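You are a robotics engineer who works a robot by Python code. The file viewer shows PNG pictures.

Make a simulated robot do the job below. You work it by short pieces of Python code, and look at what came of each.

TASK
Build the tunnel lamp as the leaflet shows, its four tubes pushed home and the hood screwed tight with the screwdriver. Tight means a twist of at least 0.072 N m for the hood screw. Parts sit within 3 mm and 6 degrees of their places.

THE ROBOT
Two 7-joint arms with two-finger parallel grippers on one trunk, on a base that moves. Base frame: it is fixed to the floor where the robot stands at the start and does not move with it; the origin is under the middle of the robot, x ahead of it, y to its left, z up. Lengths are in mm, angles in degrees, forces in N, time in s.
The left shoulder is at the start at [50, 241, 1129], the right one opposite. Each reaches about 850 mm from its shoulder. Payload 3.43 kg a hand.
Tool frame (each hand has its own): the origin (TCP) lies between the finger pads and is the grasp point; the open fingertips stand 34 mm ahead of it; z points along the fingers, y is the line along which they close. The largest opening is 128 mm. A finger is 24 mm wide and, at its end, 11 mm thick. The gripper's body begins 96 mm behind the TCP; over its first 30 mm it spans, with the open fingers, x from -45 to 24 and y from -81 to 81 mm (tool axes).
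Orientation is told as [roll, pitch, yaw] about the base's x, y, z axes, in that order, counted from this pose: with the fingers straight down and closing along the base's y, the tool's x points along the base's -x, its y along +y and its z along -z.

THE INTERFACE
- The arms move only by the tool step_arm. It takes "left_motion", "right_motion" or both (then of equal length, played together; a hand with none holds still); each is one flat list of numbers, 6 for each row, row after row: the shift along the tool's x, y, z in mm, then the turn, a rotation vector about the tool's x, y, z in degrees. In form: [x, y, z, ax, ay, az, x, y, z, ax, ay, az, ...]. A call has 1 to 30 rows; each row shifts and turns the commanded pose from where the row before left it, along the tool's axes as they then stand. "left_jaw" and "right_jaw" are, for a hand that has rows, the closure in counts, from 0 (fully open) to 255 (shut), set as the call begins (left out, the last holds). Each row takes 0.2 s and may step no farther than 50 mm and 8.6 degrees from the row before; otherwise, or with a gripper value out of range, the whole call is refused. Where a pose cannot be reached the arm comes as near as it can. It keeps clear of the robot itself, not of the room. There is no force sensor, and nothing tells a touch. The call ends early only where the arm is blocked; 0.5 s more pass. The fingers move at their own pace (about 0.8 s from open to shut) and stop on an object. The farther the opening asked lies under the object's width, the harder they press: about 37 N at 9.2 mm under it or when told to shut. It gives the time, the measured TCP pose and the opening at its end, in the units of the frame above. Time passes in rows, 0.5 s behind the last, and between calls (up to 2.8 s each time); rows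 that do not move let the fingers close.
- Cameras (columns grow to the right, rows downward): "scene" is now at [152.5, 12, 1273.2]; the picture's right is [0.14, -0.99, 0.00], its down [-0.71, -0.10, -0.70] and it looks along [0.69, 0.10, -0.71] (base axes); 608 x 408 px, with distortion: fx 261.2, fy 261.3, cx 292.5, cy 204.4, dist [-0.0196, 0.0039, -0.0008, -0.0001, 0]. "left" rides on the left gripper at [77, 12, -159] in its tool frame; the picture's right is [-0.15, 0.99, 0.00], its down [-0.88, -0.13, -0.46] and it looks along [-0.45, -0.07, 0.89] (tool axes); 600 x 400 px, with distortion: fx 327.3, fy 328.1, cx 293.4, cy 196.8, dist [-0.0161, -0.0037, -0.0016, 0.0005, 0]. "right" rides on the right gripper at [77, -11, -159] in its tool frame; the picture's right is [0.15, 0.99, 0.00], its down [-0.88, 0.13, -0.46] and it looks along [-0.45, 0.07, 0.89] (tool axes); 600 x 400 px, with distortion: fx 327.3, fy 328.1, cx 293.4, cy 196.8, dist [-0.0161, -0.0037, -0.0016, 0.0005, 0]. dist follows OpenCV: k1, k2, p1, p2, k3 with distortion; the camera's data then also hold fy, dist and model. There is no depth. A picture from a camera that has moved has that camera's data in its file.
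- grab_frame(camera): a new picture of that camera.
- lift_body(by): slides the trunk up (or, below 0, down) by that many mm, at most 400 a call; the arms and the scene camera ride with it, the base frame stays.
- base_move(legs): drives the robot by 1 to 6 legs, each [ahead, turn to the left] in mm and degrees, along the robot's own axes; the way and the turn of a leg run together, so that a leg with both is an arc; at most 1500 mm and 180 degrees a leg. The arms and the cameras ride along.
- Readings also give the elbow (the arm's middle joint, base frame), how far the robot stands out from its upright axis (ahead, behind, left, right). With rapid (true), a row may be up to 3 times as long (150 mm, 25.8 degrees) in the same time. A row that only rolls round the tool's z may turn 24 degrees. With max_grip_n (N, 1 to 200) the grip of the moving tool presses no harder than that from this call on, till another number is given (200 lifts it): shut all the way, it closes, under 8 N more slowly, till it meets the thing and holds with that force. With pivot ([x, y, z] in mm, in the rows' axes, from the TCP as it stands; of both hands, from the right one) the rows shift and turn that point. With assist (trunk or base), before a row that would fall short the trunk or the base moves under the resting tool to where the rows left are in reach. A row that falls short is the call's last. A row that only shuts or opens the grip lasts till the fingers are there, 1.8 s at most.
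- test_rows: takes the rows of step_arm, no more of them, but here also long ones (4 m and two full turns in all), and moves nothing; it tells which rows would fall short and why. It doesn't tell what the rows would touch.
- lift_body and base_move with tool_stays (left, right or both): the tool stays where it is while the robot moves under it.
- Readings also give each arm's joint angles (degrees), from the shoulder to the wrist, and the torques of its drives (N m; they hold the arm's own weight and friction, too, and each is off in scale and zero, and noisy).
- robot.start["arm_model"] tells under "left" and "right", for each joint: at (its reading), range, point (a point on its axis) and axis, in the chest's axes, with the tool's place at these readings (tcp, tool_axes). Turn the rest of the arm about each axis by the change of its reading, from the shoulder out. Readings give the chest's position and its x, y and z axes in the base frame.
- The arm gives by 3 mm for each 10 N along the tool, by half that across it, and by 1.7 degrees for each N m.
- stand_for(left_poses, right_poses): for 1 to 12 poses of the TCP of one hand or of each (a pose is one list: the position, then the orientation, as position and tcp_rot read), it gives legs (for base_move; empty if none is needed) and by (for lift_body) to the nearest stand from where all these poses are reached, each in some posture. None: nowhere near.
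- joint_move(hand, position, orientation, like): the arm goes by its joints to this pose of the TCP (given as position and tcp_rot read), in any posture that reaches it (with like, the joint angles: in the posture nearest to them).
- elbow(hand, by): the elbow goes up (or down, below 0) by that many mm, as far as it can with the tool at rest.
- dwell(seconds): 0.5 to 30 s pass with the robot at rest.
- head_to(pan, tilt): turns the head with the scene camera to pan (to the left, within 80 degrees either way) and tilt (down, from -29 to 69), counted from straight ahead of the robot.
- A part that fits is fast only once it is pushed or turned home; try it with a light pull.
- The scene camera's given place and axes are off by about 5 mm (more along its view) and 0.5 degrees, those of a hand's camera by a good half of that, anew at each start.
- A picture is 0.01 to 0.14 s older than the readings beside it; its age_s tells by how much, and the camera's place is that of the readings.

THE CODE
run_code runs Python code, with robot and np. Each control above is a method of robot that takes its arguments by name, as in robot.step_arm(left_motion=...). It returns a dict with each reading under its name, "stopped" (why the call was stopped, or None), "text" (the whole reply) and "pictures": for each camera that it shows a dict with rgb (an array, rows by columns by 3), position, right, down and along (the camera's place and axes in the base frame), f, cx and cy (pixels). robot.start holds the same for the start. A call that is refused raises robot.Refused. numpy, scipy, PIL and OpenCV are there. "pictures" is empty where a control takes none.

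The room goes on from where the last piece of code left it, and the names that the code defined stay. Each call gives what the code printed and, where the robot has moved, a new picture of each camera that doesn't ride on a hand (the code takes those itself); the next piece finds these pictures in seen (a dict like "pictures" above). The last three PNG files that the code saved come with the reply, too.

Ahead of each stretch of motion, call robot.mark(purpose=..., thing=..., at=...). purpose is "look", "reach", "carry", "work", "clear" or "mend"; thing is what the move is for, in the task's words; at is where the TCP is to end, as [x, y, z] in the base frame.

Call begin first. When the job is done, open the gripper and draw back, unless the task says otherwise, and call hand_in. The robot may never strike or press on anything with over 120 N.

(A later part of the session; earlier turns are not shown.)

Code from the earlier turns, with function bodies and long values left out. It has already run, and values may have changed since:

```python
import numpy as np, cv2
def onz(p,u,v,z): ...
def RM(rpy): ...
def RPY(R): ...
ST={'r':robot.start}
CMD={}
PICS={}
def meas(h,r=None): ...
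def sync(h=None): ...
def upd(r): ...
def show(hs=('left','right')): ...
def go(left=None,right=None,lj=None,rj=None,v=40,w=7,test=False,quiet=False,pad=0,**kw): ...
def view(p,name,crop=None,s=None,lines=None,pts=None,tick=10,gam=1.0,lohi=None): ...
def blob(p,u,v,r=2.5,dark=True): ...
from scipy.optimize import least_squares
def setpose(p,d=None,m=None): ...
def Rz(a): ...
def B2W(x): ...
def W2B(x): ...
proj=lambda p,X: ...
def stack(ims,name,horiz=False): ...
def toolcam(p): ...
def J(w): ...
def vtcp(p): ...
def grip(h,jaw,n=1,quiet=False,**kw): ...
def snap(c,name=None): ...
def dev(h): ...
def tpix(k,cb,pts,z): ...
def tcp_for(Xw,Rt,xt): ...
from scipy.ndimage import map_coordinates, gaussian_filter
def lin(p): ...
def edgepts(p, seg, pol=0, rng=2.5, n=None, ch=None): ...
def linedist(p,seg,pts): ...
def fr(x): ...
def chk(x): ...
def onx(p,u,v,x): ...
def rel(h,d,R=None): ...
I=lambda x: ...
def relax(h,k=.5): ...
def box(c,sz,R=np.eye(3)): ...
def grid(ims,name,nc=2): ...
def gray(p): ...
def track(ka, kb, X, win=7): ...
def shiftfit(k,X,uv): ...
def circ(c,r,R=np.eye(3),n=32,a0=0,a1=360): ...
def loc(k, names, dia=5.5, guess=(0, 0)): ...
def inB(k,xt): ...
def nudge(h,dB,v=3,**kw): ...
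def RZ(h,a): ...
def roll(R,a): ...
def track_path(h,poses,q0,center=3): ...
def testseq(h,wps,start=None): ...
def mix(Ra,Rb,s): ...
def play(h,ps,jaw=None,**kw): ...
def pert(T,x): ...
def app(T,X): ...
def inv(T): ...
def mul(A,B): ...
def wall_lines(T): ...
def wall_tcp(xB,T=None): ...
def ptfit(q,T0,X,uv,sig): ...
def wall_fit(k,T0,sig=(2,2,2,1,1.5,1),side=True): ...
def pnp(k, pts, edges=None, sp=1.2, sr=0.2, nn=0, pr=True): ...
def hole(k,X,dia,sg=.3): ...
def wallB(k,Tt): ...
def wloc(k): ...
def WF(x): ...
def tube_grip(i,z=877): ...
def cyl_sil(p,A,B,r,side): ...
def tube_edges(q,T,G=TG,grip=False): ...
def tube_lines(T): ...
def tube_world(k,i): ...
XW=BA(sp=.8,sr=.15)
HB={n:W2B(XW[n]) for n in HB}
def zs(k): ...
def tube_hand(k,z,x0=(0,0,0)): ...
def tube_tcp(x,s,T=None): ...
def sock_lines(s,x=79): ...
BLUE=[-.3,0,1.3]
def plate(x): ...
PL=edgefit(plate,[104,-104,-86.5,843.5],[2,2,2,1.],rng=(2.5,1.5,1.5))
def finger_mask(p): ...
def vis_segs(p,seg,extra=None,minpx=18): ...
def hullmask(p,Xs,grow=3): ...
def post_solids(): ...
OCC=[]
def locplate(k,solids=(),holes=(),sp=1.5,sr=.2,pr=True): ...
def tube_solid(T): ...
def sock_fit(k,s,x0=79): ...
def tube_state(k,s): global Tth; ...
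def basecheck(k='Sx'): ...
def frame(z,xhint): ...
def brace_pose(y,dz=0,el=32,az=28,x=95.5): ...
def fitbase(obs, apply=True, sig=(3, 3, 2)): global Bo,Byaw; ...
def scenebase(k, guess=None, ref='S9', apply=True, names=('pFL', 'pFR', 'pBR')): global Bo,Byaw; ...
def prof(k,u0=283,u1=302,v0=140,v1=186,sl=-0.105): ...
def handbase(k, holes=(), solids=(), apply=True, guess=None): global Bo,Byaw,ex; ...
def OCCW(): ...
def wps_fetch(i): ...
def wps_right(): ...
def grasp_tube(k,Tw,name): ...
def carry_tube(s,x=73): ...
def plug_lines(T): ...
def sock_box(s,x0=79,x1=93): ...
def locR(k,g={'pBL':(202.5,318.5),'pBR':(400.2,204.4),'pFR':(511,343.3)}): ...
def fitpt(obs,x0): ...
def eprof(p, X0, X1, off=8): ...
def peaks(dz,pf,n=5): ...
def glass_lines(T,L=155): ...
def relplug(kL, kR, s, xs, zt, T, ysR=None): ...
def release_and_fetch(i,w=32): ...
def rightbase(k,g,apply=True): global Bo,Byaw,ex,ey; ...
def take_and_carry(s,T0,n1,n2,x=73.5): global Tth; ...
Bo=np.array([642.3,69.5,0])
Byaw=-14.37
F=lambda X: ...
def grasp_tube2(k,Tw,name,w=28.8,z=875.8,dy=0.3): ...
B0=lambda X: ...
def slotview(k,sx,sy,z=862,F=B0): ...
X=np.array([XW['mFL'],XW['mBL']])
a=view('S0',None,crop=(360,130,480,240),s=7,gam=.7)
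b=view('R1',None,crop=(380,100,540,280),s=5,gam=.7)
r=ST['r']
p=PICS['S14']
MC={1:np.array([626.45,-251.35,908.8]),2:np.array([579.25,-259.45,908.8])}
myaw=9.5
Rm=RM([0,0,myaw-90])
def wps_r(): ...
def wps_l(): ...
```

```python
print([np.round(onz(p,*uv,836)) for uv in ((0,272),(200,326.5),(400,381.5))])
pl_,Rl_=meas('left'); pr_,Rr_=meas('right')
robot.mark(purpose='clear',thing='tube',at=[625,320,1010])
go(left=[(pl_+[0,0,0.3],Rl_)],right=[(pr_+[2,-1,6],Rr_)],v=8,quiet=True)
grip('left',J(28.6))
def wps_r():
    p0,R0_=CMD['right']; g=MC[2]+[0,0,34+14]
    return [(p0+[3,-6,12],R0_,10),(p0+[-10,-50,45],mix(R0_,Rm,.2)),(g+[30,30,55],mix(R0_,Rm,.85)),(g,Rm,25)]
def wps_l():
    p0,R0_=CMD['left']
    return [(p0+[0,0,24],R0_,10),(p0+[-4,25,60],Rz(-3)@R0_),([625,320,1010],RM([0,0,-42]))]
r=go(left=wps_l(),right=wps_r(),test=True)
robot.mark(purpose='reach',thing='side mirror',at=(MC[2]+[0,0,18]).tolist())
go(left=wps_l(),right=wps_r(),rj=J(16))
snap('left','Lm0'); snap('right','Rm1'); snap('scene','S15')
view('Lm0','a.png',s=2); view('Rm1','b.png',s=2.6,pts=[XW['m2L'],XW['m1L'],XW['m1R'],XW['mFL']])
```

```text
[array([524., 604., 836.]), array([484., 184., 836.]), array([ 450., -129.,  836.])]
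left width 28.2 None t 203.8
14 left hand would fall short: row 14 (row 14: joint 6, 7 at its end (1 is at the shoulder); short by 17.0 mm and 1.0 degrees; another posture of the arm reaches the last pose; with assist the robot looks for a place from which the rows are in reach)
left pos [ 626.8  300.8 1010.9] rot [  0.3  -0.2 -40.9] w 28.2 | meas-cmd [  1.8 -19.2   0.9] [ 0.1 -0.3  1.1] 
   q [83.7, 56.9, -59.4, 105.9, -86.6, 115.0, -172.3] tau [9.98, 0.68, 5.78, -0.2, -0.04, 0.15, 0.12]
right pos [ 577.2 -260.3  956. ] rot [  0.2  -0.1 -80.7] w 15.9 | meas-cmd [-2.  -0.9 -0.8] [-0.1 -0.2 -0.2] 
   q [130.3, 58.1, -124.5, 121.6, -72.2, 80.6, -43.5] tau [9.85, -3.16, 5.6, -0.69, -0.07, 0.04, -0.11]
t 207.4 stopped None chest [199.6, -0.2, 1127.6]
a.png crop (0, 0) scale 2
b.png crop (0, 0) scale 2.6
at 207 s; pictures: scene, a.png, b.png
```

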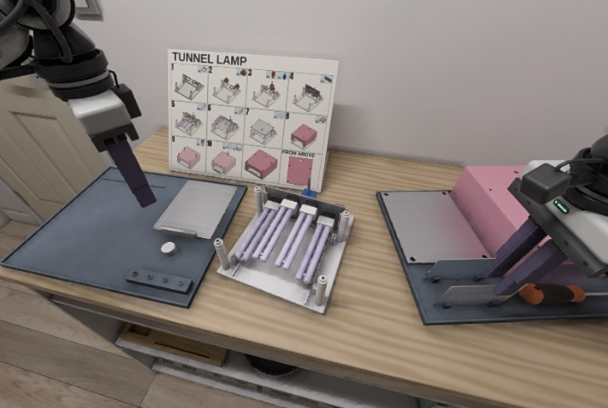

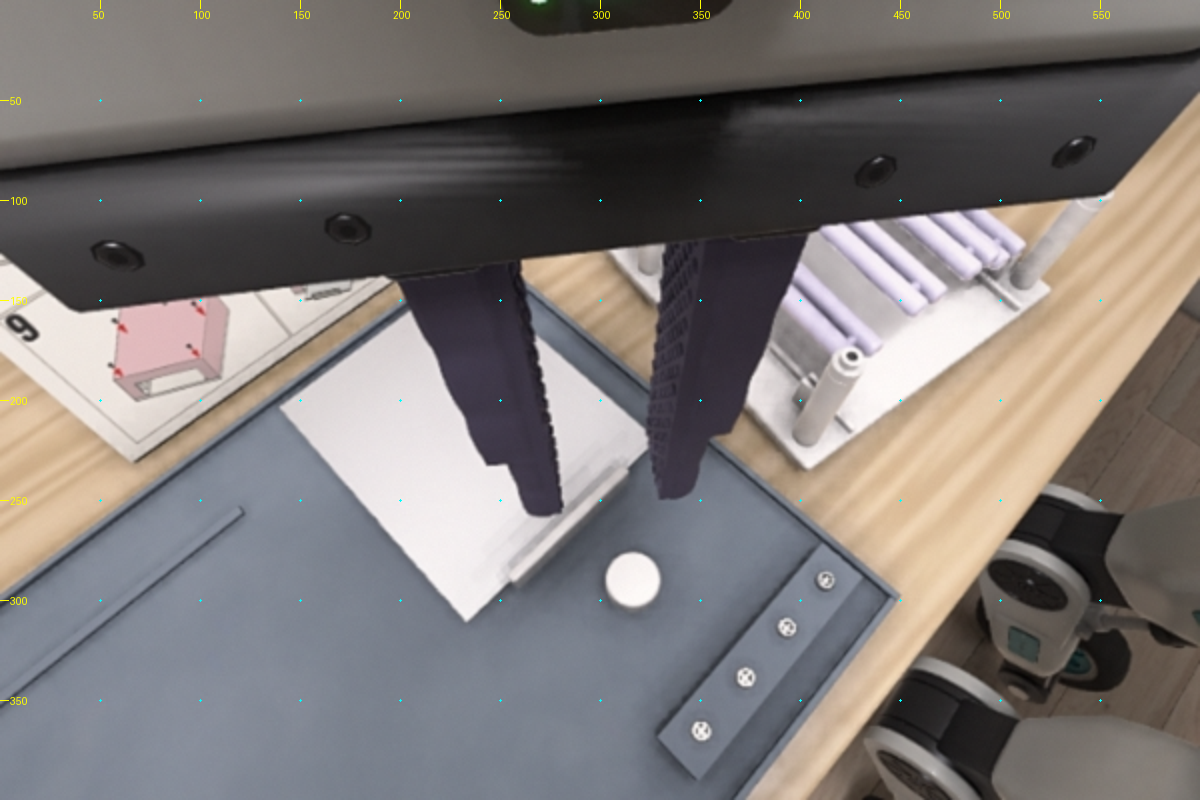

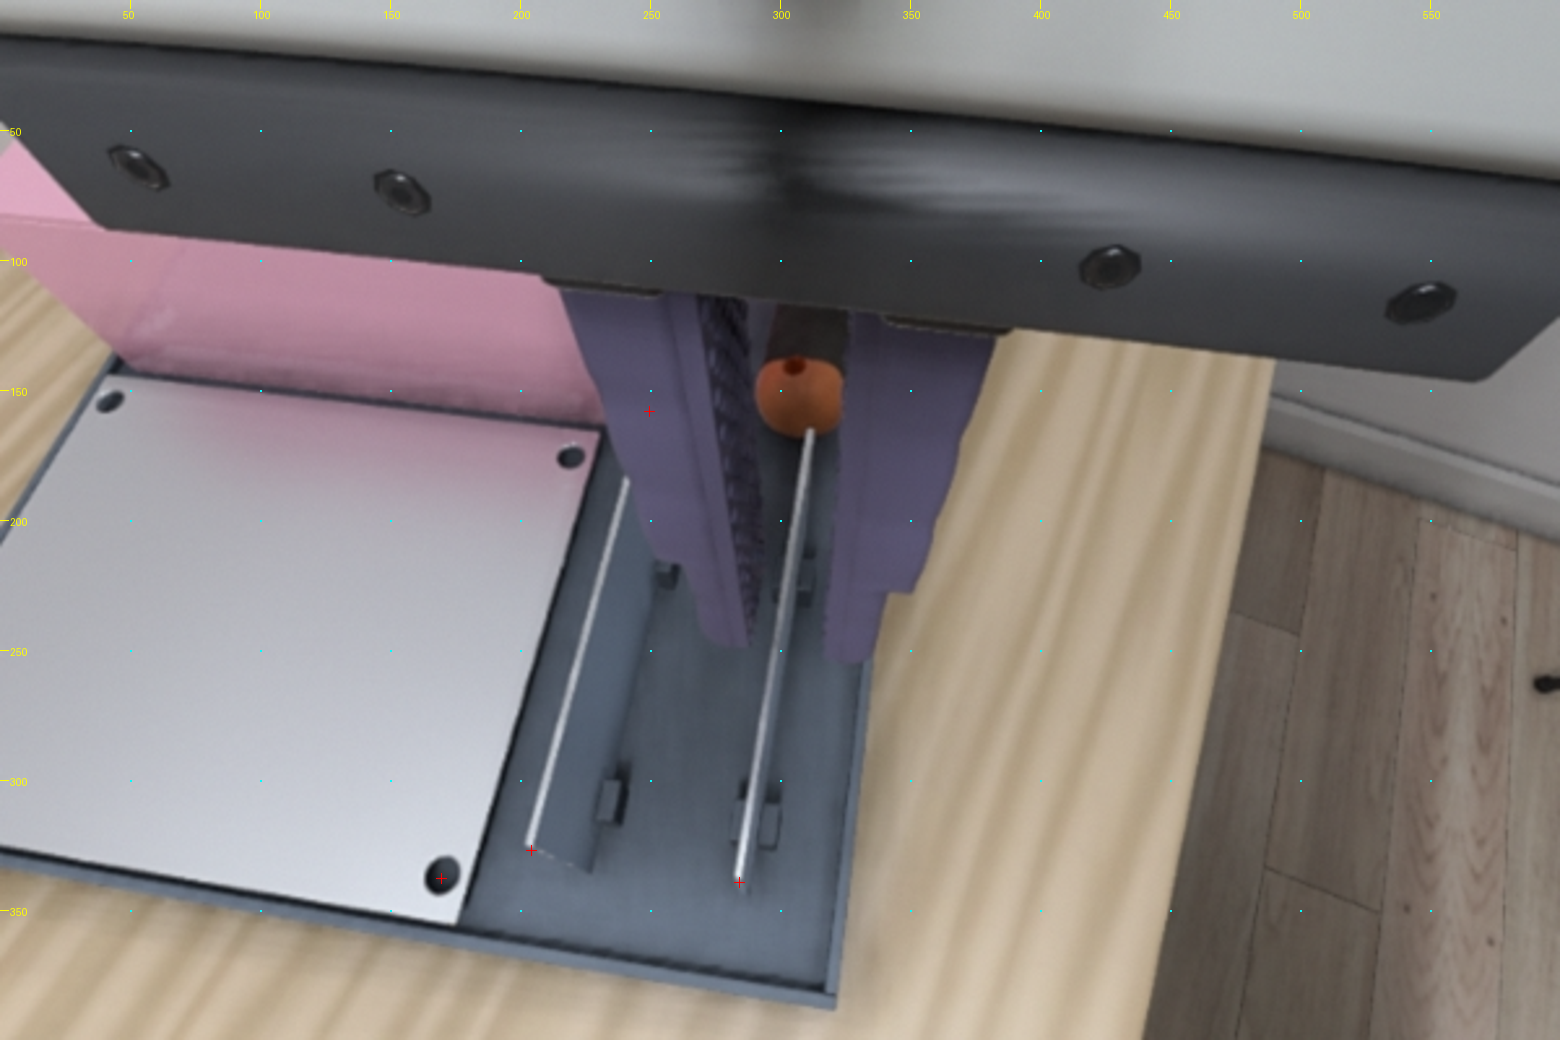

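```python
sync('left')
def ridge(p,A,B,rng=4,n=20,sgn=1):
    # centre of a bright line along the projected segment
    if isinstance(p,str): p=PICS[p]
    g=lin(p).mean(2); a,b=proj(p,[A,B]); d=(b-a)/np.linalg.norm(b-a); nn=np.array([-d[1],d[0]]); s=np.arange(-rng,rng+.01,.1); out=[];wd=[]
    for t in (np.arange(n)+.5)/n:
        c=proj(p,np.array(A)*(1-t)+np.array(B)*t)[0]
        pr=sgn*np.mean([map_coordinates(g,[c[1]+k*d[1]+s*nn[1],c[0]+k*d[0]+s*nn[0]],order=3) for k in (-1,0,1)],0)
        i=np.argmax(pr); l=pr[:i+1];r_=pr[i:]
        hl=(pr[i]+l.min())/2; hr=(pr[i]+r_.min())/2
        if l.min()>=hl or r_.min()>=hr: continue
        sl=s[np.where(l<hl)[0][-1]]+.05; sr=s[i+np.where(r_<hr)[0][0]]-.05
        out.append(c+nn*(sl+sr)/2); wd.append(sr-sl)
    return np.array(out),np.array(wd)
def along(p,A,B,t0,t1,n=121):
    if isinstance(p,str): p=PICS[p]
    g=lin(p).mean(2); A=np.array(A);B=np.array(B); e=(B-A)/np.linalg.norm(B-A); ts=np.linspace(t0,t1,n); uv=proj(p,A+np.outer(ts,e))
    pf=map_coordinates(g,[uv[:,1],uv[:,0]],order=3); gr=np.gradient(gaussian_filter(pf,3)); return ts,gr
def mirror_world(k,c,z=908.8,yaw=9.5,span=(-58,58),pr=True):
    p=PICS[k]
    for it in range(2):
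        e=Rz(yaw)@[0,1.,0]; cc=np.r_[c[:2],z]
        P_,wd=ridge(p,cc+e*span[0],cc+e*span[1],rng=6 if it==0 else 4,n=30); X=np.array([onz(p,*uv,z) for uv in P_])
        Lc=(X-cc)@Rz(yaw); s=least_squares(lambda x:x[0]+x[1]*Lc[:,1]-Lc[:,0],[0,0],loss='soft_l1',f_scale=.1)
        c=cc+Rz(yaw)@[s.x[0],0,0]; yaw=yaw-np.degrees(s.x[1])
    e=Rz(yaw)@[0,1.,0]
    ts,gr=along(p,c,c+e,54,67); a=ts[np.argmin(gr)]
    ts,gr=along(p,c,c-e,54,67); b=ts[np.argmin(gr)]
    if pr: print('mirror',np.round(c,2).tolist(),round(yaw,2),'ends',round(a,2),round(b,2),'rms',round(np.std(s.fun),2),'width px',round(np.median(wd),2))
    return c,yaw,a,b
c2,y2,a2,b2=mirror_world('Rm1',MC[2])
c1,y1,a1,b1=mirror_world('Rm1',MC[1],span=(-25,58))
print(vtcp('Rm1')[0],RPY(vtcp('Rm1')[1]),zs('Rm1'))
for k in ('R2b','R2'):
    mirror_world(k,MC[2]); mirror_world(k,MC[1])
a=view('Rm1',None,crop=(190,290,310,370),s=8,gam=.7); b=view('Rm1',None,crop=(285,150,335,245),s=7,gam=.7); stack([a,b],'a.png',horiz=True)
```

```text
mirror [579.97, -259.33, 908.8] 9.57 ends 59.42 61.15 rms 0.06 width px 2.9
mirror [627.56, -251.16, 908.8] 9.64 ends 59.42 61.58 rms 0.02 width px 2.7
[ 576.2 -261.1  957. ] [  0.2  -0.  -80.6] [957.  956.  955.6]
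mirror [579.2, -259.46, 908.8] 9.61 ends 60.82 60.28 rms 0.13 width px 2.3
mirror [626.72, -251.31, 908.8] 9.6 ends 60.82 59.85 rms 0.17 width px 2.1
mirror [578.0, -259.66, 908.8] 9.68 ends 60.39 60.28 rms 0.13 width px 2.3
mirror [625.54, -251.5, 908.8] 9.8 ends 60.39 60.18 rms 0.17 width px 2.2
at 207 s; pictures: a.png
```

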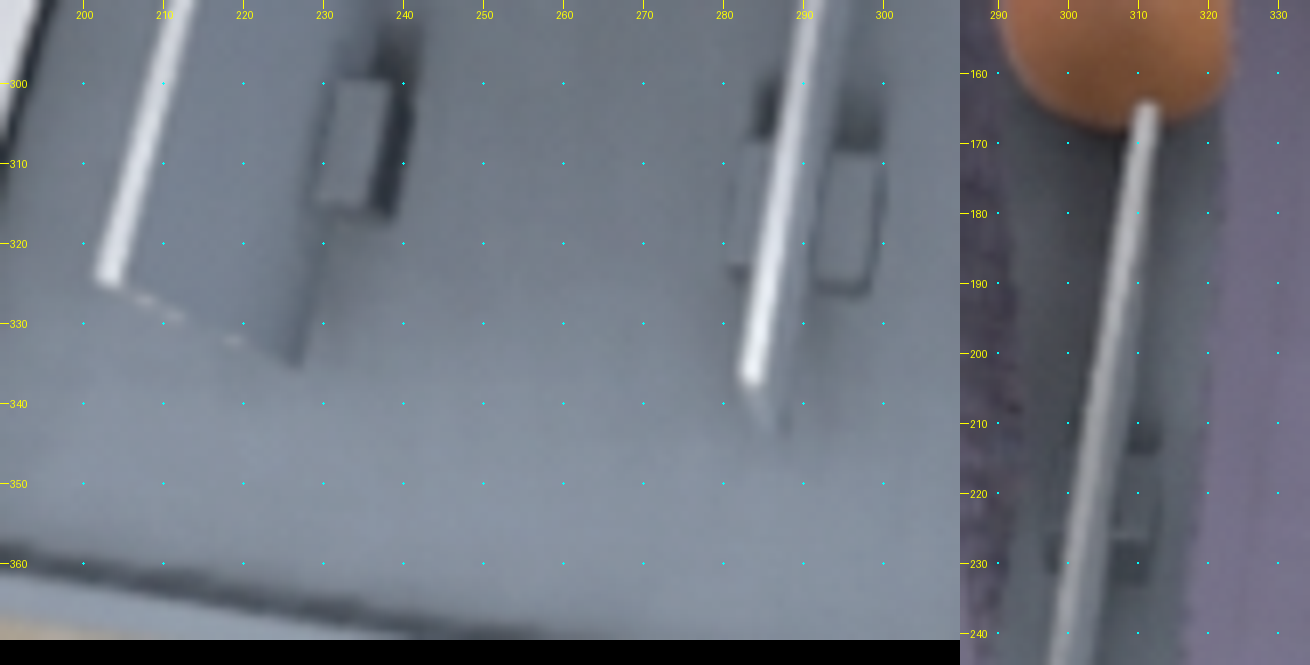

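```python
print(onz(PICS['Rm1'],287.3,344.5,839),onz(PICS['Rm1'],283.5,337.8,908.8))
def reach_mirror(k,c,yaw,a,b,name):
    g=c+Rz(yaw)@[0,(a-b)/2,0]+[0,0,18]; t,R=vtcp(k); d=g-np.r_[t[:2],np.mean(zs(k))]
    dyw=yaw-90-RPY(R)[2]; e=dev('right'); dd=d+0.4*e; Rn=Rz(dyw*.7)@CMD['right'][1]; print('d',d,dyw,e)
    robot.mark(purpose='reach',thing='side mirror',at=g.tolist())
    go(right=[rel('right',dd*[1,1,.4],Rn),rel('right',dd,Rn)],v=9)
    snap('right',name); cc,yy,aa,bb=mirror_world(name,c,yaw=yaw,span=(20,58))
    t,R=vtcp(name); print('in tool',(cc+Rz(yy)@[0,(aa-bb)/2,0]-t)@R,(cc+Rz(yy)@[0,aa,0]-t)@R,zs(name),yy-90-RPY(R)[2])
reach_mirror('Rm1',c2,y2,a2,b2,'Rm2')
view('Rm2','a.png',s=2.6)
```

```text
[ 571.7 -201.   839. ] [ 569.9 -200.5  908.8]
d [  3.9   0.9 -29.4] 0.1321666578036229 [-2.  -0.9 -0.8]
right pos [ 580.7 -258.5  927. ] rot [  0.1   0.  -80.7] w 15.9 | meas-cmd [-1.6  0.4 -0.1] [ 0.  -0.1 -0.3] 
   q [122.9, 58.5, -122.2, 121.5, -77.5, 78.7, -42.3] tau [10.32, -2.24, 5.58, 0.03, -0.11, 0.0, -0.01]
t 208.7 stopped None chest [199.2, 0.2, 1130.2]
mirror [579.06, -259.48, 908.8] 9.49 ends 60.93 60.93 rms 0.03 width px 3.4
in tool [ 0.3 -1.2 19.3] [61.2 -1.2 19.2] [928.1 927.  926.7] 0.019263162114725674
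a.png crop (0, 0) scale 2.6
at 209 s; pictures: scene, a.png
```

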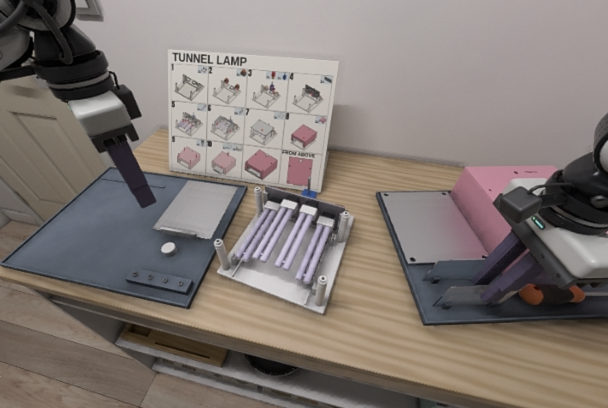

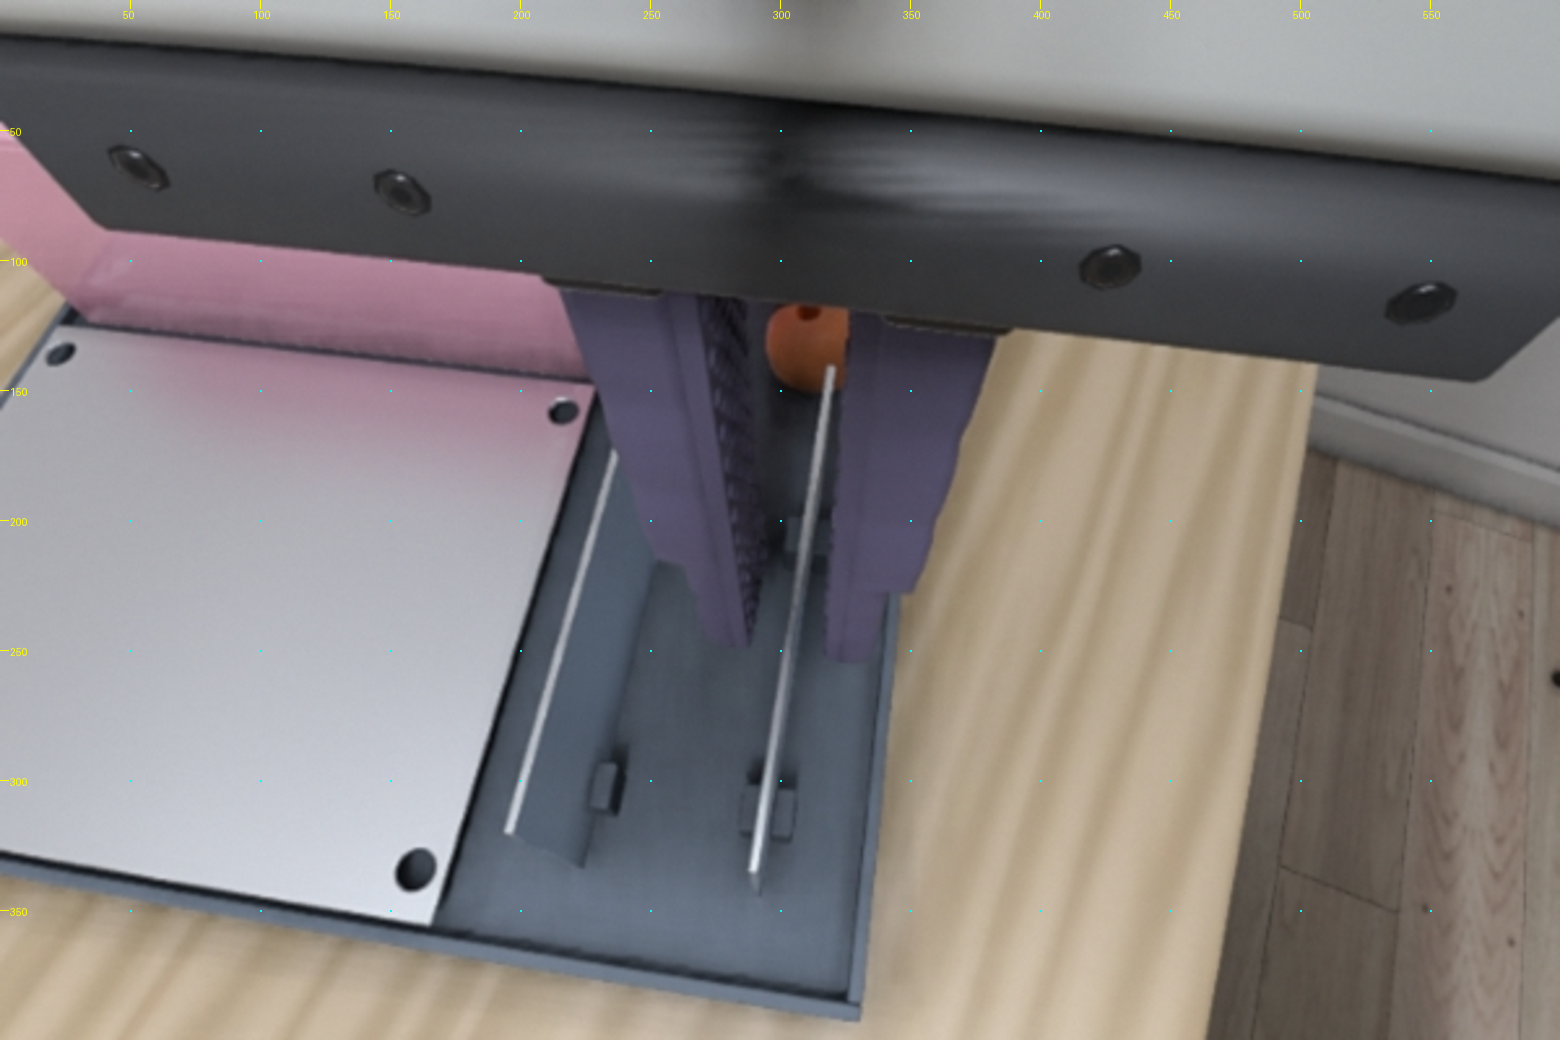

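```python
grip('right',255)
snap('right','Rm3')
def mirror_hand(k,ztop):
    q=toolcam(k); P_,wd=ridge(q,[22,0,ztop],[58,0,ztop],rng=5,n=16); X=np.array([onz(q,*uv,ztop) for uv in P_])
    co=np.polyfit(X[:,0],X[:,1],1); A=np.array([0,co[1],ztop]); ts,gr=along(q,A,A+[1,co[0],0],54,67); a=ts[np.argmin(gr)]
    print('mirror in hand: y0',round(co[1],2),'y60',round(co[1]+60*co[0],2),'yaw',round(np.degrees(co[0]),2),'near end x',round(a,2))
    return a,co
zt=np.mean(zs('Rm3'))-908.8; print(zt,zs('Rm3'))
am,co=mirror_hand('Rm3',zt)
view('Rm3','a.png',crop=(250,230,350,360),s=7,gam=.7)
ML=120.6; MH=69.8
def mirror_tcp(sy,zb,am,zt,y0=0):
    return B2W([am-ML/2,sy*80.2-y0,zb+MH+zt]),RM([0,0,Byaw])
snap('scene','Sx'); scenebase('Sx',apply=False); print(Bo,Byaw)
def wps_mir(sy,am,zt,y0=0):
    ph,Rh=mirror_tcp(sy,871,am,zt,y0); p0,R0_=CMD['right']
    return [(p0+[0,0,22],R0_,14),(np.r_[p0[:2]+[0,25],1015],mix(R0_,Rh,.1)),(np.r_[ph[:2]+[-3,-25],1032],mix(R0_,Rh,.95)),(ph+[0,0,45],Rh,25),(ph,Rh,14)]
go(right=wps_mir(1,am,zt),left=[([620,400,1010],RM([0,0,-15]))],test=True)
```

```text
right width 0.8 None t 209.5
18.673948483894605 [928.4 927.  927. ]
mirror in hand: y0 0.1 y60 0.02 yaw -0.07 near end x 61.26
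a.png crop (250, 230) scale 7
scenebase [642.46, 69.93, -13.33] res [-1.5, 1.4, 0.9, 1.0, 0.6, -2.4]
[642.3  69.5   0. ] -14.37
19 right hand would fall short: row 14 (row 14: the arm would meet the robot's body; short by 11.0 mm and 1.0 degrees; the last pose is in reach with the trunk moved by 50.0 mm; with assist the robot looks for a place from which the rows are in reach)
at 210 s; pictures: scene, a.png
```

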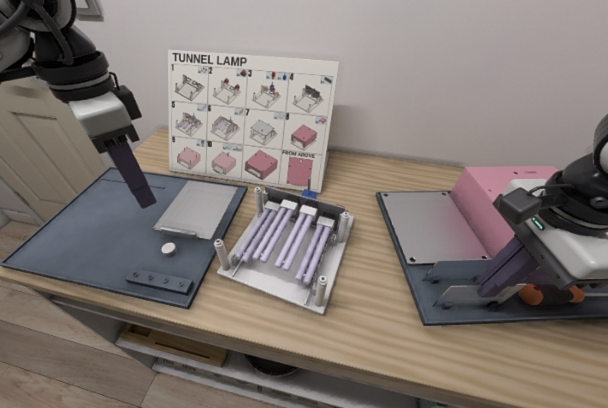

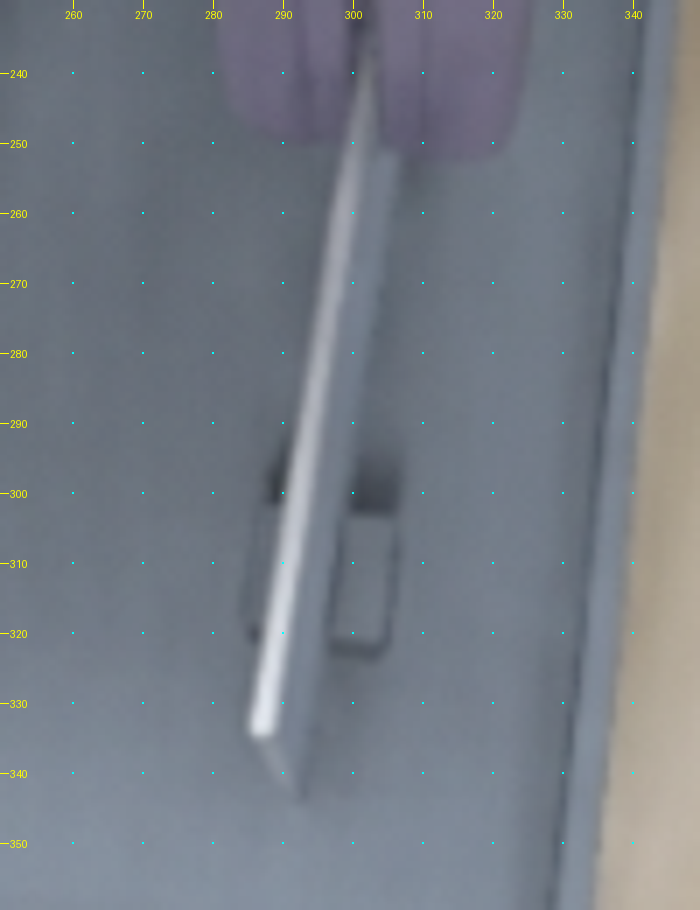

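```python
def wps_mir(sy,am,zt,y0=0,zc=1020):
    ph,Rh=mirror_tcp(sy,871,am,zt,y0); p0,R0_=CMD['right']
    return [(p0+[0,0,22],R0_,14),(np.r_[p0[:2]+[8,30],zc-12],mix(R0_,Rh,.1)),(np.r_[ph[:2]+[-3,-35],zc+2],mix(R0_,Rh,.95)),(ph+[0,0,35],Rh,25),(ph,Rh,14)]
Lp=[([620,400,1010],RM([0,0,-15]))]
go(right=wps_mir(1,am,zt),left=Lp,test=True)
go(right=wps_mir(1,am,zt),left=[([600,440,1010],RM([0,0,0]))],test=True)
go(right=wps_mir(1,am,zt)+[(mirror_tcp(1,843,am,zt)[0],RM([0,0,Byaw]))],left=[([600,440,1010],RM([0,0,0]))],test=True)
go(right=wps_mir(-1,am,zt),test=True)
for j in robot.start['arm_model']['right']['joints'] if 'joints' in robot.start['arm_model']['right'] else []: print(j)
print(robot.start['arm_model']['right'])
```

```text
18 right hand would fall short: row 14 (row 14: the arm would meet the robot's body; short by 13.0 mm and 1.0 degrees; the last pose is in reach with the trunk moved by 50.0 mm; with assist the robot looks for a place from which the rows are in reach)
18 right hand would fall short: row 14 (row 14: the arm would meet the robot's body; short by 13.0 mm and 1.0 degrees; the last pose is in reach with the trunk moved by 50.0 mm; with assist the robot looks for a place from which the rows are in reach)
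19 right hand would fall short: row 14, 15 (row 14: the arm would meet the robot's body; short by 8.0 mm and 1.0 degrees; the last pose is in reach with the trunk moved by 50.0 mm; with assist the robot looks for a place from which the rows are in reach)
18 every row is in reach
{'at': [99.97, 20.38, -62.86, 116.04, -66.62, 112.39, -77.36], 'range': [[-66.0, 170.0], [-23.0, 147.0], [-147.0, 147.0], [2.0, 144.0], [-164.0, 164.0], [-115.0, 115.0], [-172.0, 172.0]], 'point': [[50.0, -176.7, 0.0], [50.0, -241.1, 0.0], [135.9, -273.5, 15.1], [340.7, -332.4, 60.4], [339.9, -244.7, 104.3], [298.7, -60.6, 181.9], [298.7, -60.6, 126.9]], 'axis': [[0.0, -1.0, 0.0], [0.1732, 0.0, -0.9849], [0.9232, -0.3482, 0.1624], [-0.3106, -0.4275, 0.849], [-0.202, 0.9024, 0.3806], [-0.9758, -0.2186, 0.0004], [-0.0003, -0.0004, -1.0]], 'slides': [False, False, False, False, False, False, False], 'tcp': [298.6, -60.7, -54.1], 'tool_axes': [[-1.0, 0.0003, 0.0003], [0.0003, 1.0, -0.0004], [-0.0003, -0.0004, -1.0]]}
at 210 s; pictures: scene
```

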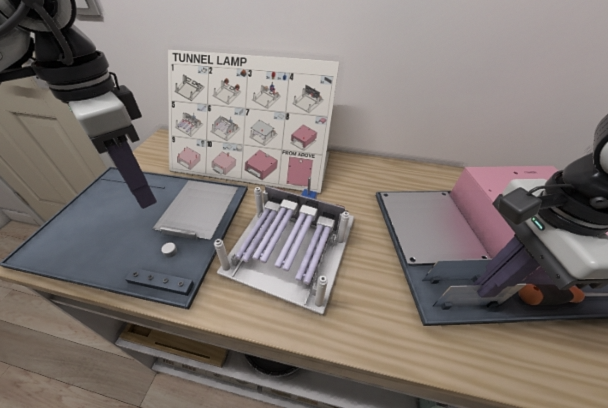

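```python
robot.mark(purpose='carry',thing='side mirror',at=mirror_tcp(1,843,am,zt)[0].tolist())
r=upd(robot.lift_body(by=60)); sync(); show()
snap('right','Rm4'); am,co=mirror_hand('Rm4',zt)
def wps_mir(sy,am,zt,y0=0,zc=1022):
    ph,Rh=mirror_tcp(sy,871,am,zt,y0); p0,R0_=CMD['right']
    return [(np.r_[p0[:2]+[8,45],zc-5],mix(R0_,Rh,.15)),(np.r_[ph[:2]+[-3,-35],zc+2],mix(R0_,Rh,.95)),(ph+[0,0,35],Rh,25),(ph,Rh,14)]
Lp=[([620,410,1040],RM([0,0,-10]))]
go(right=wps_mir(1,am,zt)+[(mirror_tcp(1,843,am,zt)[0],RM([0,0,Byaw]))],left=Lp,test=True)
view('Rm4','a.png',s=2)
```

```text
left pos [ 627.5  303.5 1070. ] rot [  0.2  -0.1 -40.8] w 28.2 | meas-cmd [0. 0. 0.] [0. 0. 0.] 
   q [82.9, 56.9, -59.0, 106.1, -87.0, 115.0, -172.4] tau [10.03, 1.59, 6.24, 0.05, 0.04, 0.17, 0.02]
right pos [ 580.8 -259.5  986.9] rot [  0.2   0.  -80.6] w 0.8 | meas-cmd [0. 0. 0.] [0. 0. 0.] 
   q [122.6, 58.6, -121.9, 121.6, -77.6, 78.8, -42.2] tau [11.31, -2.48, 6.01, 0.05, 0.06, 0.14, -0.05]
t 210.8 stopped None chest [200.1, -0.1, 1190.3]
mirror in hand: y0 0.15 y60 0.09 yaw -0.06 near end x 61.37
17 right hand would fall short: row 13 (row 13: the arm would meet the robot's body; short by 18.0 mm and 1.0 degrees; no clear posture reaches the last pose from here; it does with the base 100.0 mm ahead and 0.0 to the left; it does with the tool turned by [13.0, 8.0, 0.0] degrees about the base axes; with assist the robot looks for a place from which the rows are in reach)
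a.png crop (0, 0) scale 2
at 211 s; pictures: scene, a.png
```

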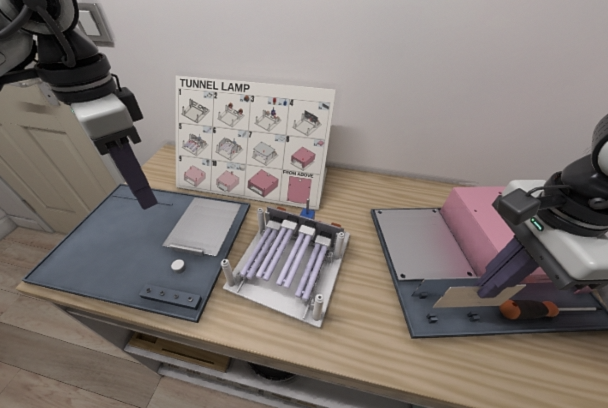

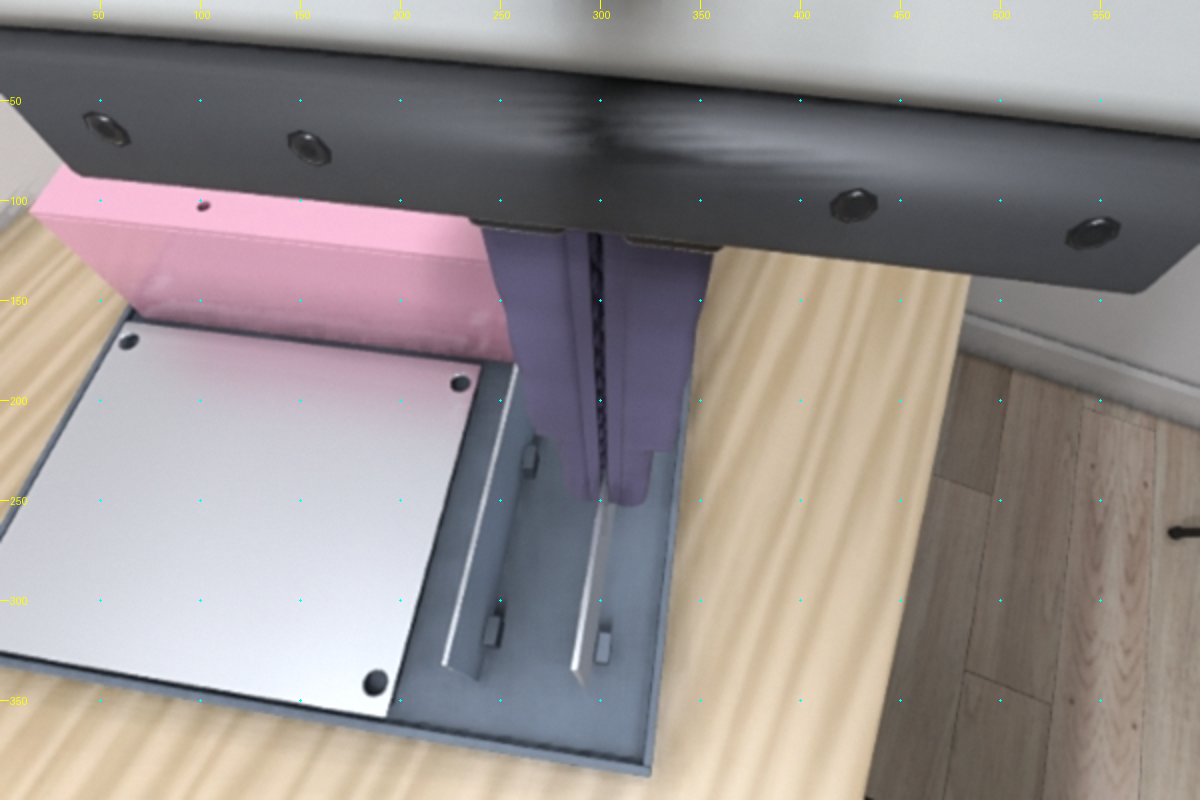

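```python
def rotW(wps,ang,c=(200.9,4.1)):
    # poses as they would lie if the robot had turned by ang
    c=np.r_[c,0]; out=[]
    for w in wps:
        R=RM(w[1]) if np.ndim(w[1])==1 else w[1]
        out.append(((np.array(w[0],float)-c)@Rz(-ang).T+c,Rz(-ang)@R)+tuple(w[2:]))
    return out
for ang in (6,9,12):
    W=wps_mir(1,am,zt)+[(mirror_tcp(1,843,am,zt)[0],RM([0,0,Byaw]))]
    print(ang,end=' '); go(right=W[:1]+rotW(W[1:],ang),test=True)
```

```text
6 16 every row is in reach
9 15 every row is in reach
12 15 every row is in reach
at 211 s; pictures: scene
```

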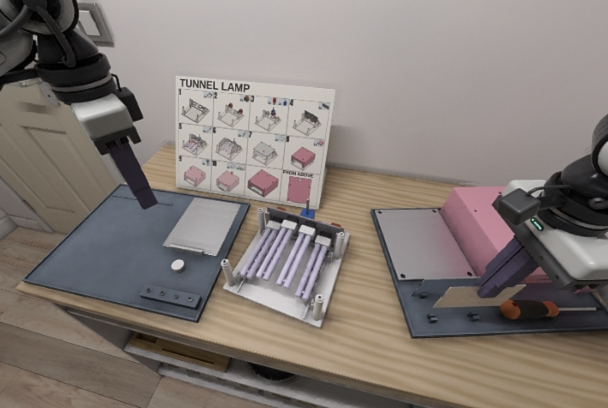

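```python
W=wps_mir(1,am,zt); ph,Rh=mirror_tcp(1,871,am,zt)
go(right=W[:1]+rotW([(np.r_[ph[:2],1024],Rh)],9),quiet=True)
r=upd(robot.base_move(legs=[[0,9]])); sync(); show(); print(r['robot x, y, heading'])
snap('right','Rm5'); snap('scene','S16')
view('Rm5','a.png',s=2.4,pts=B2W(list(HB.values())))
```

```text
left pos [ 573.8  365.3 1071.1] rot [  0.2  -0.2 -32. ] w 28.2 | meas-cmd [0. 0. 0.] [0. 0. 0.] 
   q [83.1, 56.9, -58.9, 106.0, -86.9, 115.2, -172.4] tau [9.93, 0.88, 5.61, -0.35, -0.06, 0.19, 0.11]
right pos [ 662.1  147.1 1023. ] rot [  0.    0.  -14.2] w 0.8 | meas-cmd [0. 0. 0.] [0. 0. 0.] 
   q [108.3, -4.9, -104.1, 64.9, -66.7, 84.3, -90.3] tau [14.98, 2.8, 5.33, -0.89, -0.05, -0.06, -0.1]
t 214.7 stopped None chest [199.8, -1.0, 1189.4]
[196.8, 0.2, 9.3]
a.png crop (0, 0) scale 2.4
at 215 s; pictures: scene, a.png
```

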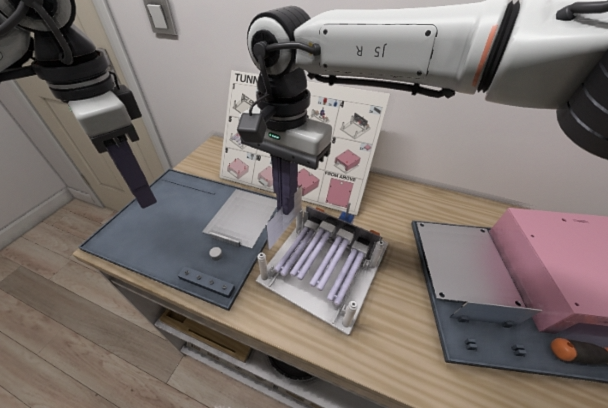

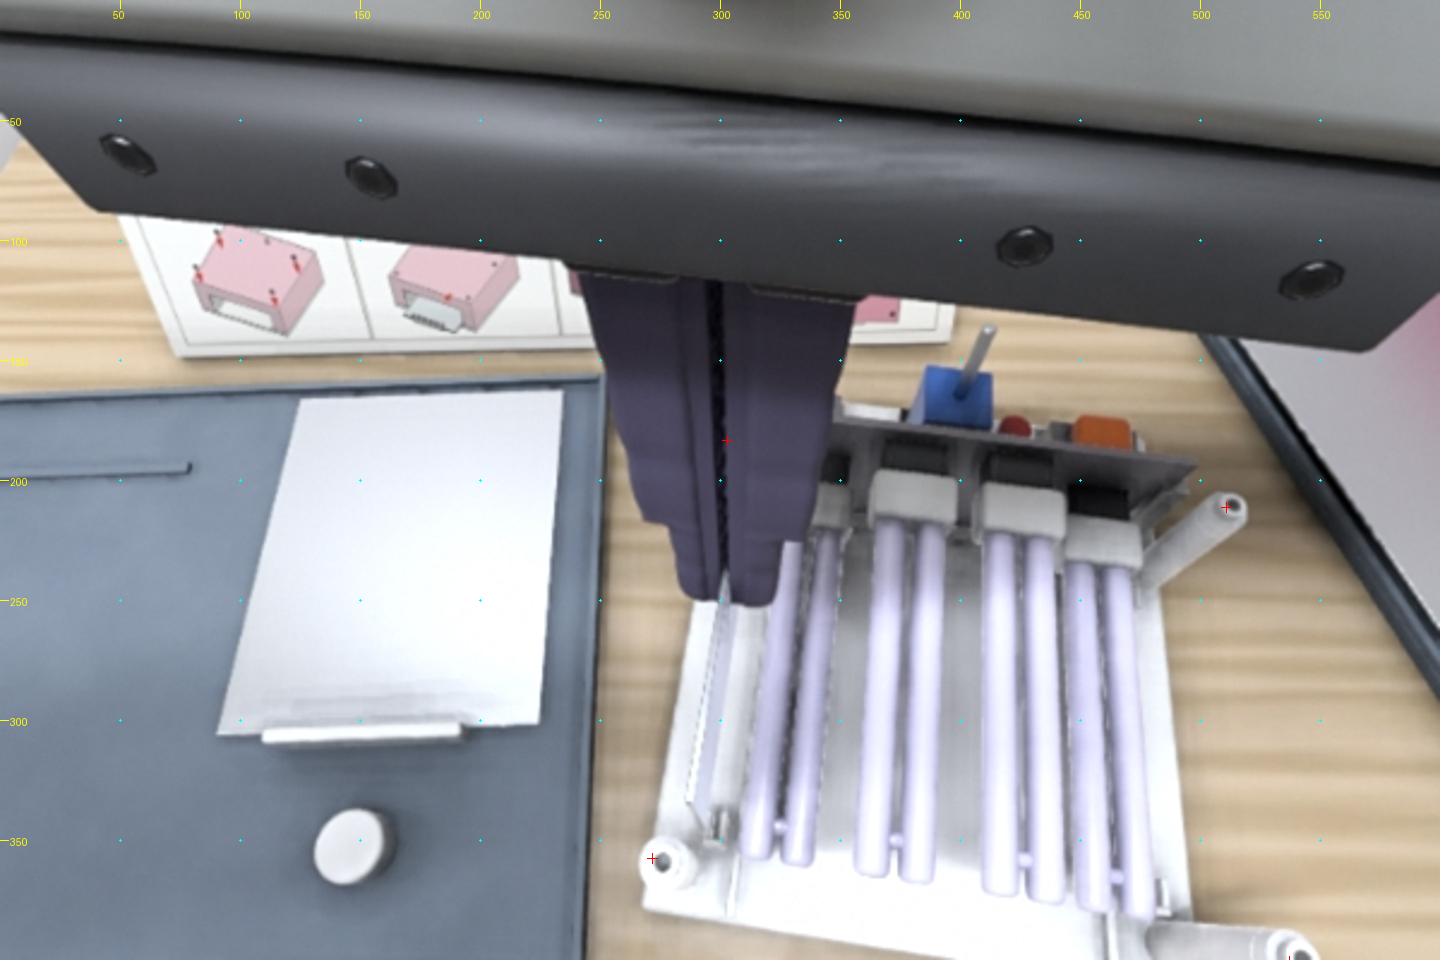

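```python
def hole2(p,uv,r): 
    b=blob(p,*uv,r=r+.7); return np.array(blob(p,*b,r=r+.3))
def locB(k,holes,solids=(),pr=True,sp=2.5,sr=.3):
    # camera pose against the lamp base from plate edges and given post holes {name:(u,v)}
    p=PICS[k]; setpose(p); yl,yr,xf,z=PL
    m=hullmask(p,post_solids()+list(solids)+OCC); S_=[]
    for s in ([[70,yl,z],[-80,yl,z]],[[-80,yr,z],[70,yr,z]],[[xf,98,z],[xf,-98,z]]): S_+=vis_segs(p,B2W(s),m)
    pts=[(B2W(HB[n]),hole2(p,uv,2.75*p['f']/np.linalg.norm(B2W(HB[n])-p['position']))) for n,uv in holes.items()]
    x=np.zeros(6)
    def f(x,E):
        setpose(p,x); return np.concatenate([(proj(p,X)[0]-uv)/.3 for X,uv in pts]+[linedist(p,s,P_)/.2*min(1,np.sqrt(8/len(P_))) for s,P_ in zip(S_,E)]+[x/np.array([sp]*3+[sr]*3)])
    if pts: x=least_squares(lambda x:f(x,[]),x).x; f(x,[])
    for rg in (3,1.5):
        E=[edgepts(p,s,-1,rg,ch=BLUE) for s in S_]; s=least_squares(lambda x:f(x,E),x); x=s.x; f(x,E)
    if pr: print('locB',np.round(x,2).tolist(),'sd',np.round(np.sqrt(np.diag(np.linalg.inv(s.jac.T@s.jac))),2).tolist(),'holes',[np.round(proj(p,X)[0]-uv,1).tolist() for X,uv in pts],[(len(P_),round(float(np.mean(linedist(p,s_,P_))),2),round(float(np.std(linedist(p,s_,P_))),2)) for s_,P_ in zip(S_,E)])
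    return x
def mirror_state(k,am,zt,y0=0.1):
    t,R=vtcp(k); F=W2B(t+R@[am,y0,zt+MH]); Bk=W2B(t+R@[am-ML,y0,zt+MH])
    print('bottom corners: front',np.round(F,2).tolist(),'rear',np.round(Bk,2).tolist(),'rpy',np.round(RPY(Rz(-Byaw)@R),2).tolist()); return F,Bk
def mir_solid(k): t,R=vtcp(k); return np.concatenate(box(t+R@[0,0,zt+35],[125,6,74],R))
locB('Rm5',{'pFL':(275.7,358.5),'pBR':(513.3,210.3)},[mir_solid('Rm5')])
F,Bk=mirror_state('Rm5',am,zt)
def slot_lines(sx,sy,z=865): return [(B2W([[sx*x,sy*80.2+y,z] for x,y in ((51.5,4.1),(63.7,4.1),(63.7,-4.1),(51.5,-4.1),(51.5,-1.5),(61,-1.5),(61,1.5),(51.5,1.5),(51.5,4.1))]),(0,255,0))]
def mir_lines(k): t,R=vtcp(k); return [app((t,R),[[0,.1,zt],[am,.1,zt],[am,.1,zt+MH],[0,.1,zt+MH]])]
view('Rm5','a.png',crop=(260,300,330,385),s=11,lohi=(60,255),gam=1.5,lines=slot_lines(-1,1)+mir_lines('Rm5'))
```

```text
locB [1.37, 1.38, -0.0, 0.27, -0.01, -0.49] sd [0.57, 0.65, 0.33, 0.11, 0.1, 0.06] holes [[0.1, -0.2], [-0.1, 0.4]] [(29, -0.03, 0.11), (43, -0.02, 0.08), (28, 0.01, 0.1)]
bottom corners: front [-61.28, 81.44, 935.56] rear [59.32, 80.93, 935.4] rpy [0.17, 0.08, -0.24]
a.png crop (260, 300) scale 11
at 215 s; pictures: a.png
```

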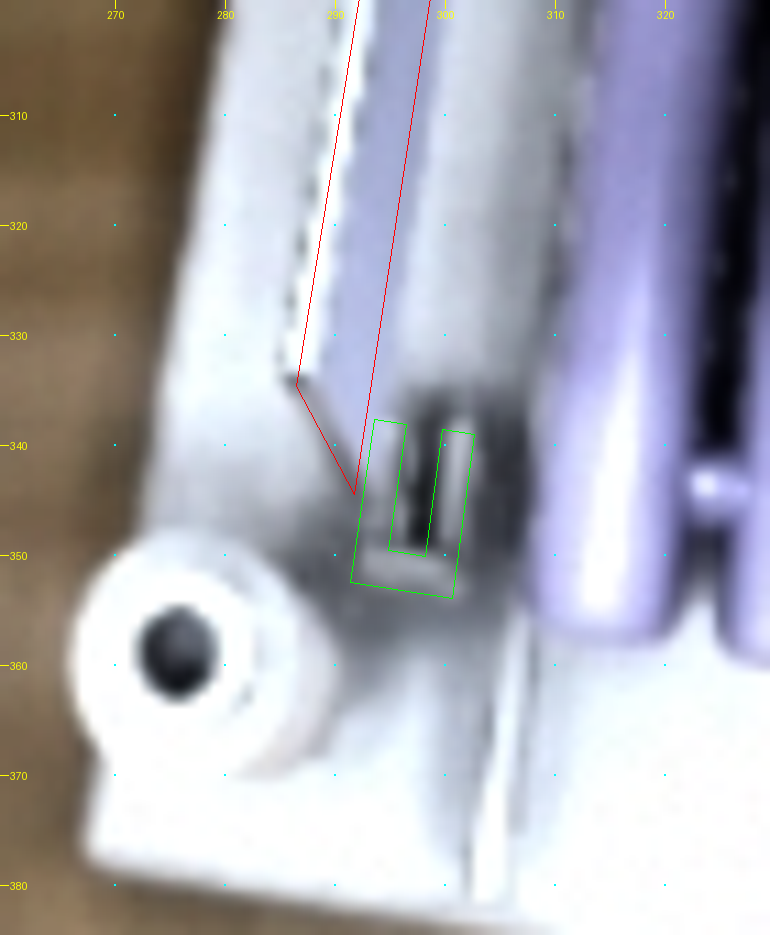

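```python
d=Rz(Byaw)@[1.0,-1.2,-65]; Rn=Rz(0.24)@CMD['right'][1]
go(right=[rel('right',d*[1,1,.4],Rn),rel('right',d,Rn)],v=18)
snap('right','Rm6')
view('Rm6','b.png',s=2.4)
setpose(PICS['Rm6']); print(proj(PICS['Rm6'],B2W(list(HB.values()))))
view('Rm6','a.png',crop=(250,300,330,385),s=11,lohi=(40,255),gam=1.3)
```

```text
right pos [663.  145.6 957.3] rot [ -0.1   0.1 -14.2] w 0.8 | meas-cmd [ 0.2 -0.1 -0.7] [-0.1  0.1 -0.2] 
   q [102.2, -4.9, -107.7, 66.6, -70.9, 78.3, -89.0] tau [16.22, 1.65, 5.81, -1.12, -0.11, 0.02, -0.07]
t 216.1 stopped None chest [199.6, -0.7, 1189.4]
b.png crop (0, 0) scale 2.4
[[258.6 355. ]
 [615.4 411.6]
 [300.8 138.1]
 [561.6 171.5]]
a.png crop (250, 300) scale 11
at 216 s; pictures: scene, b.png, a.png
```

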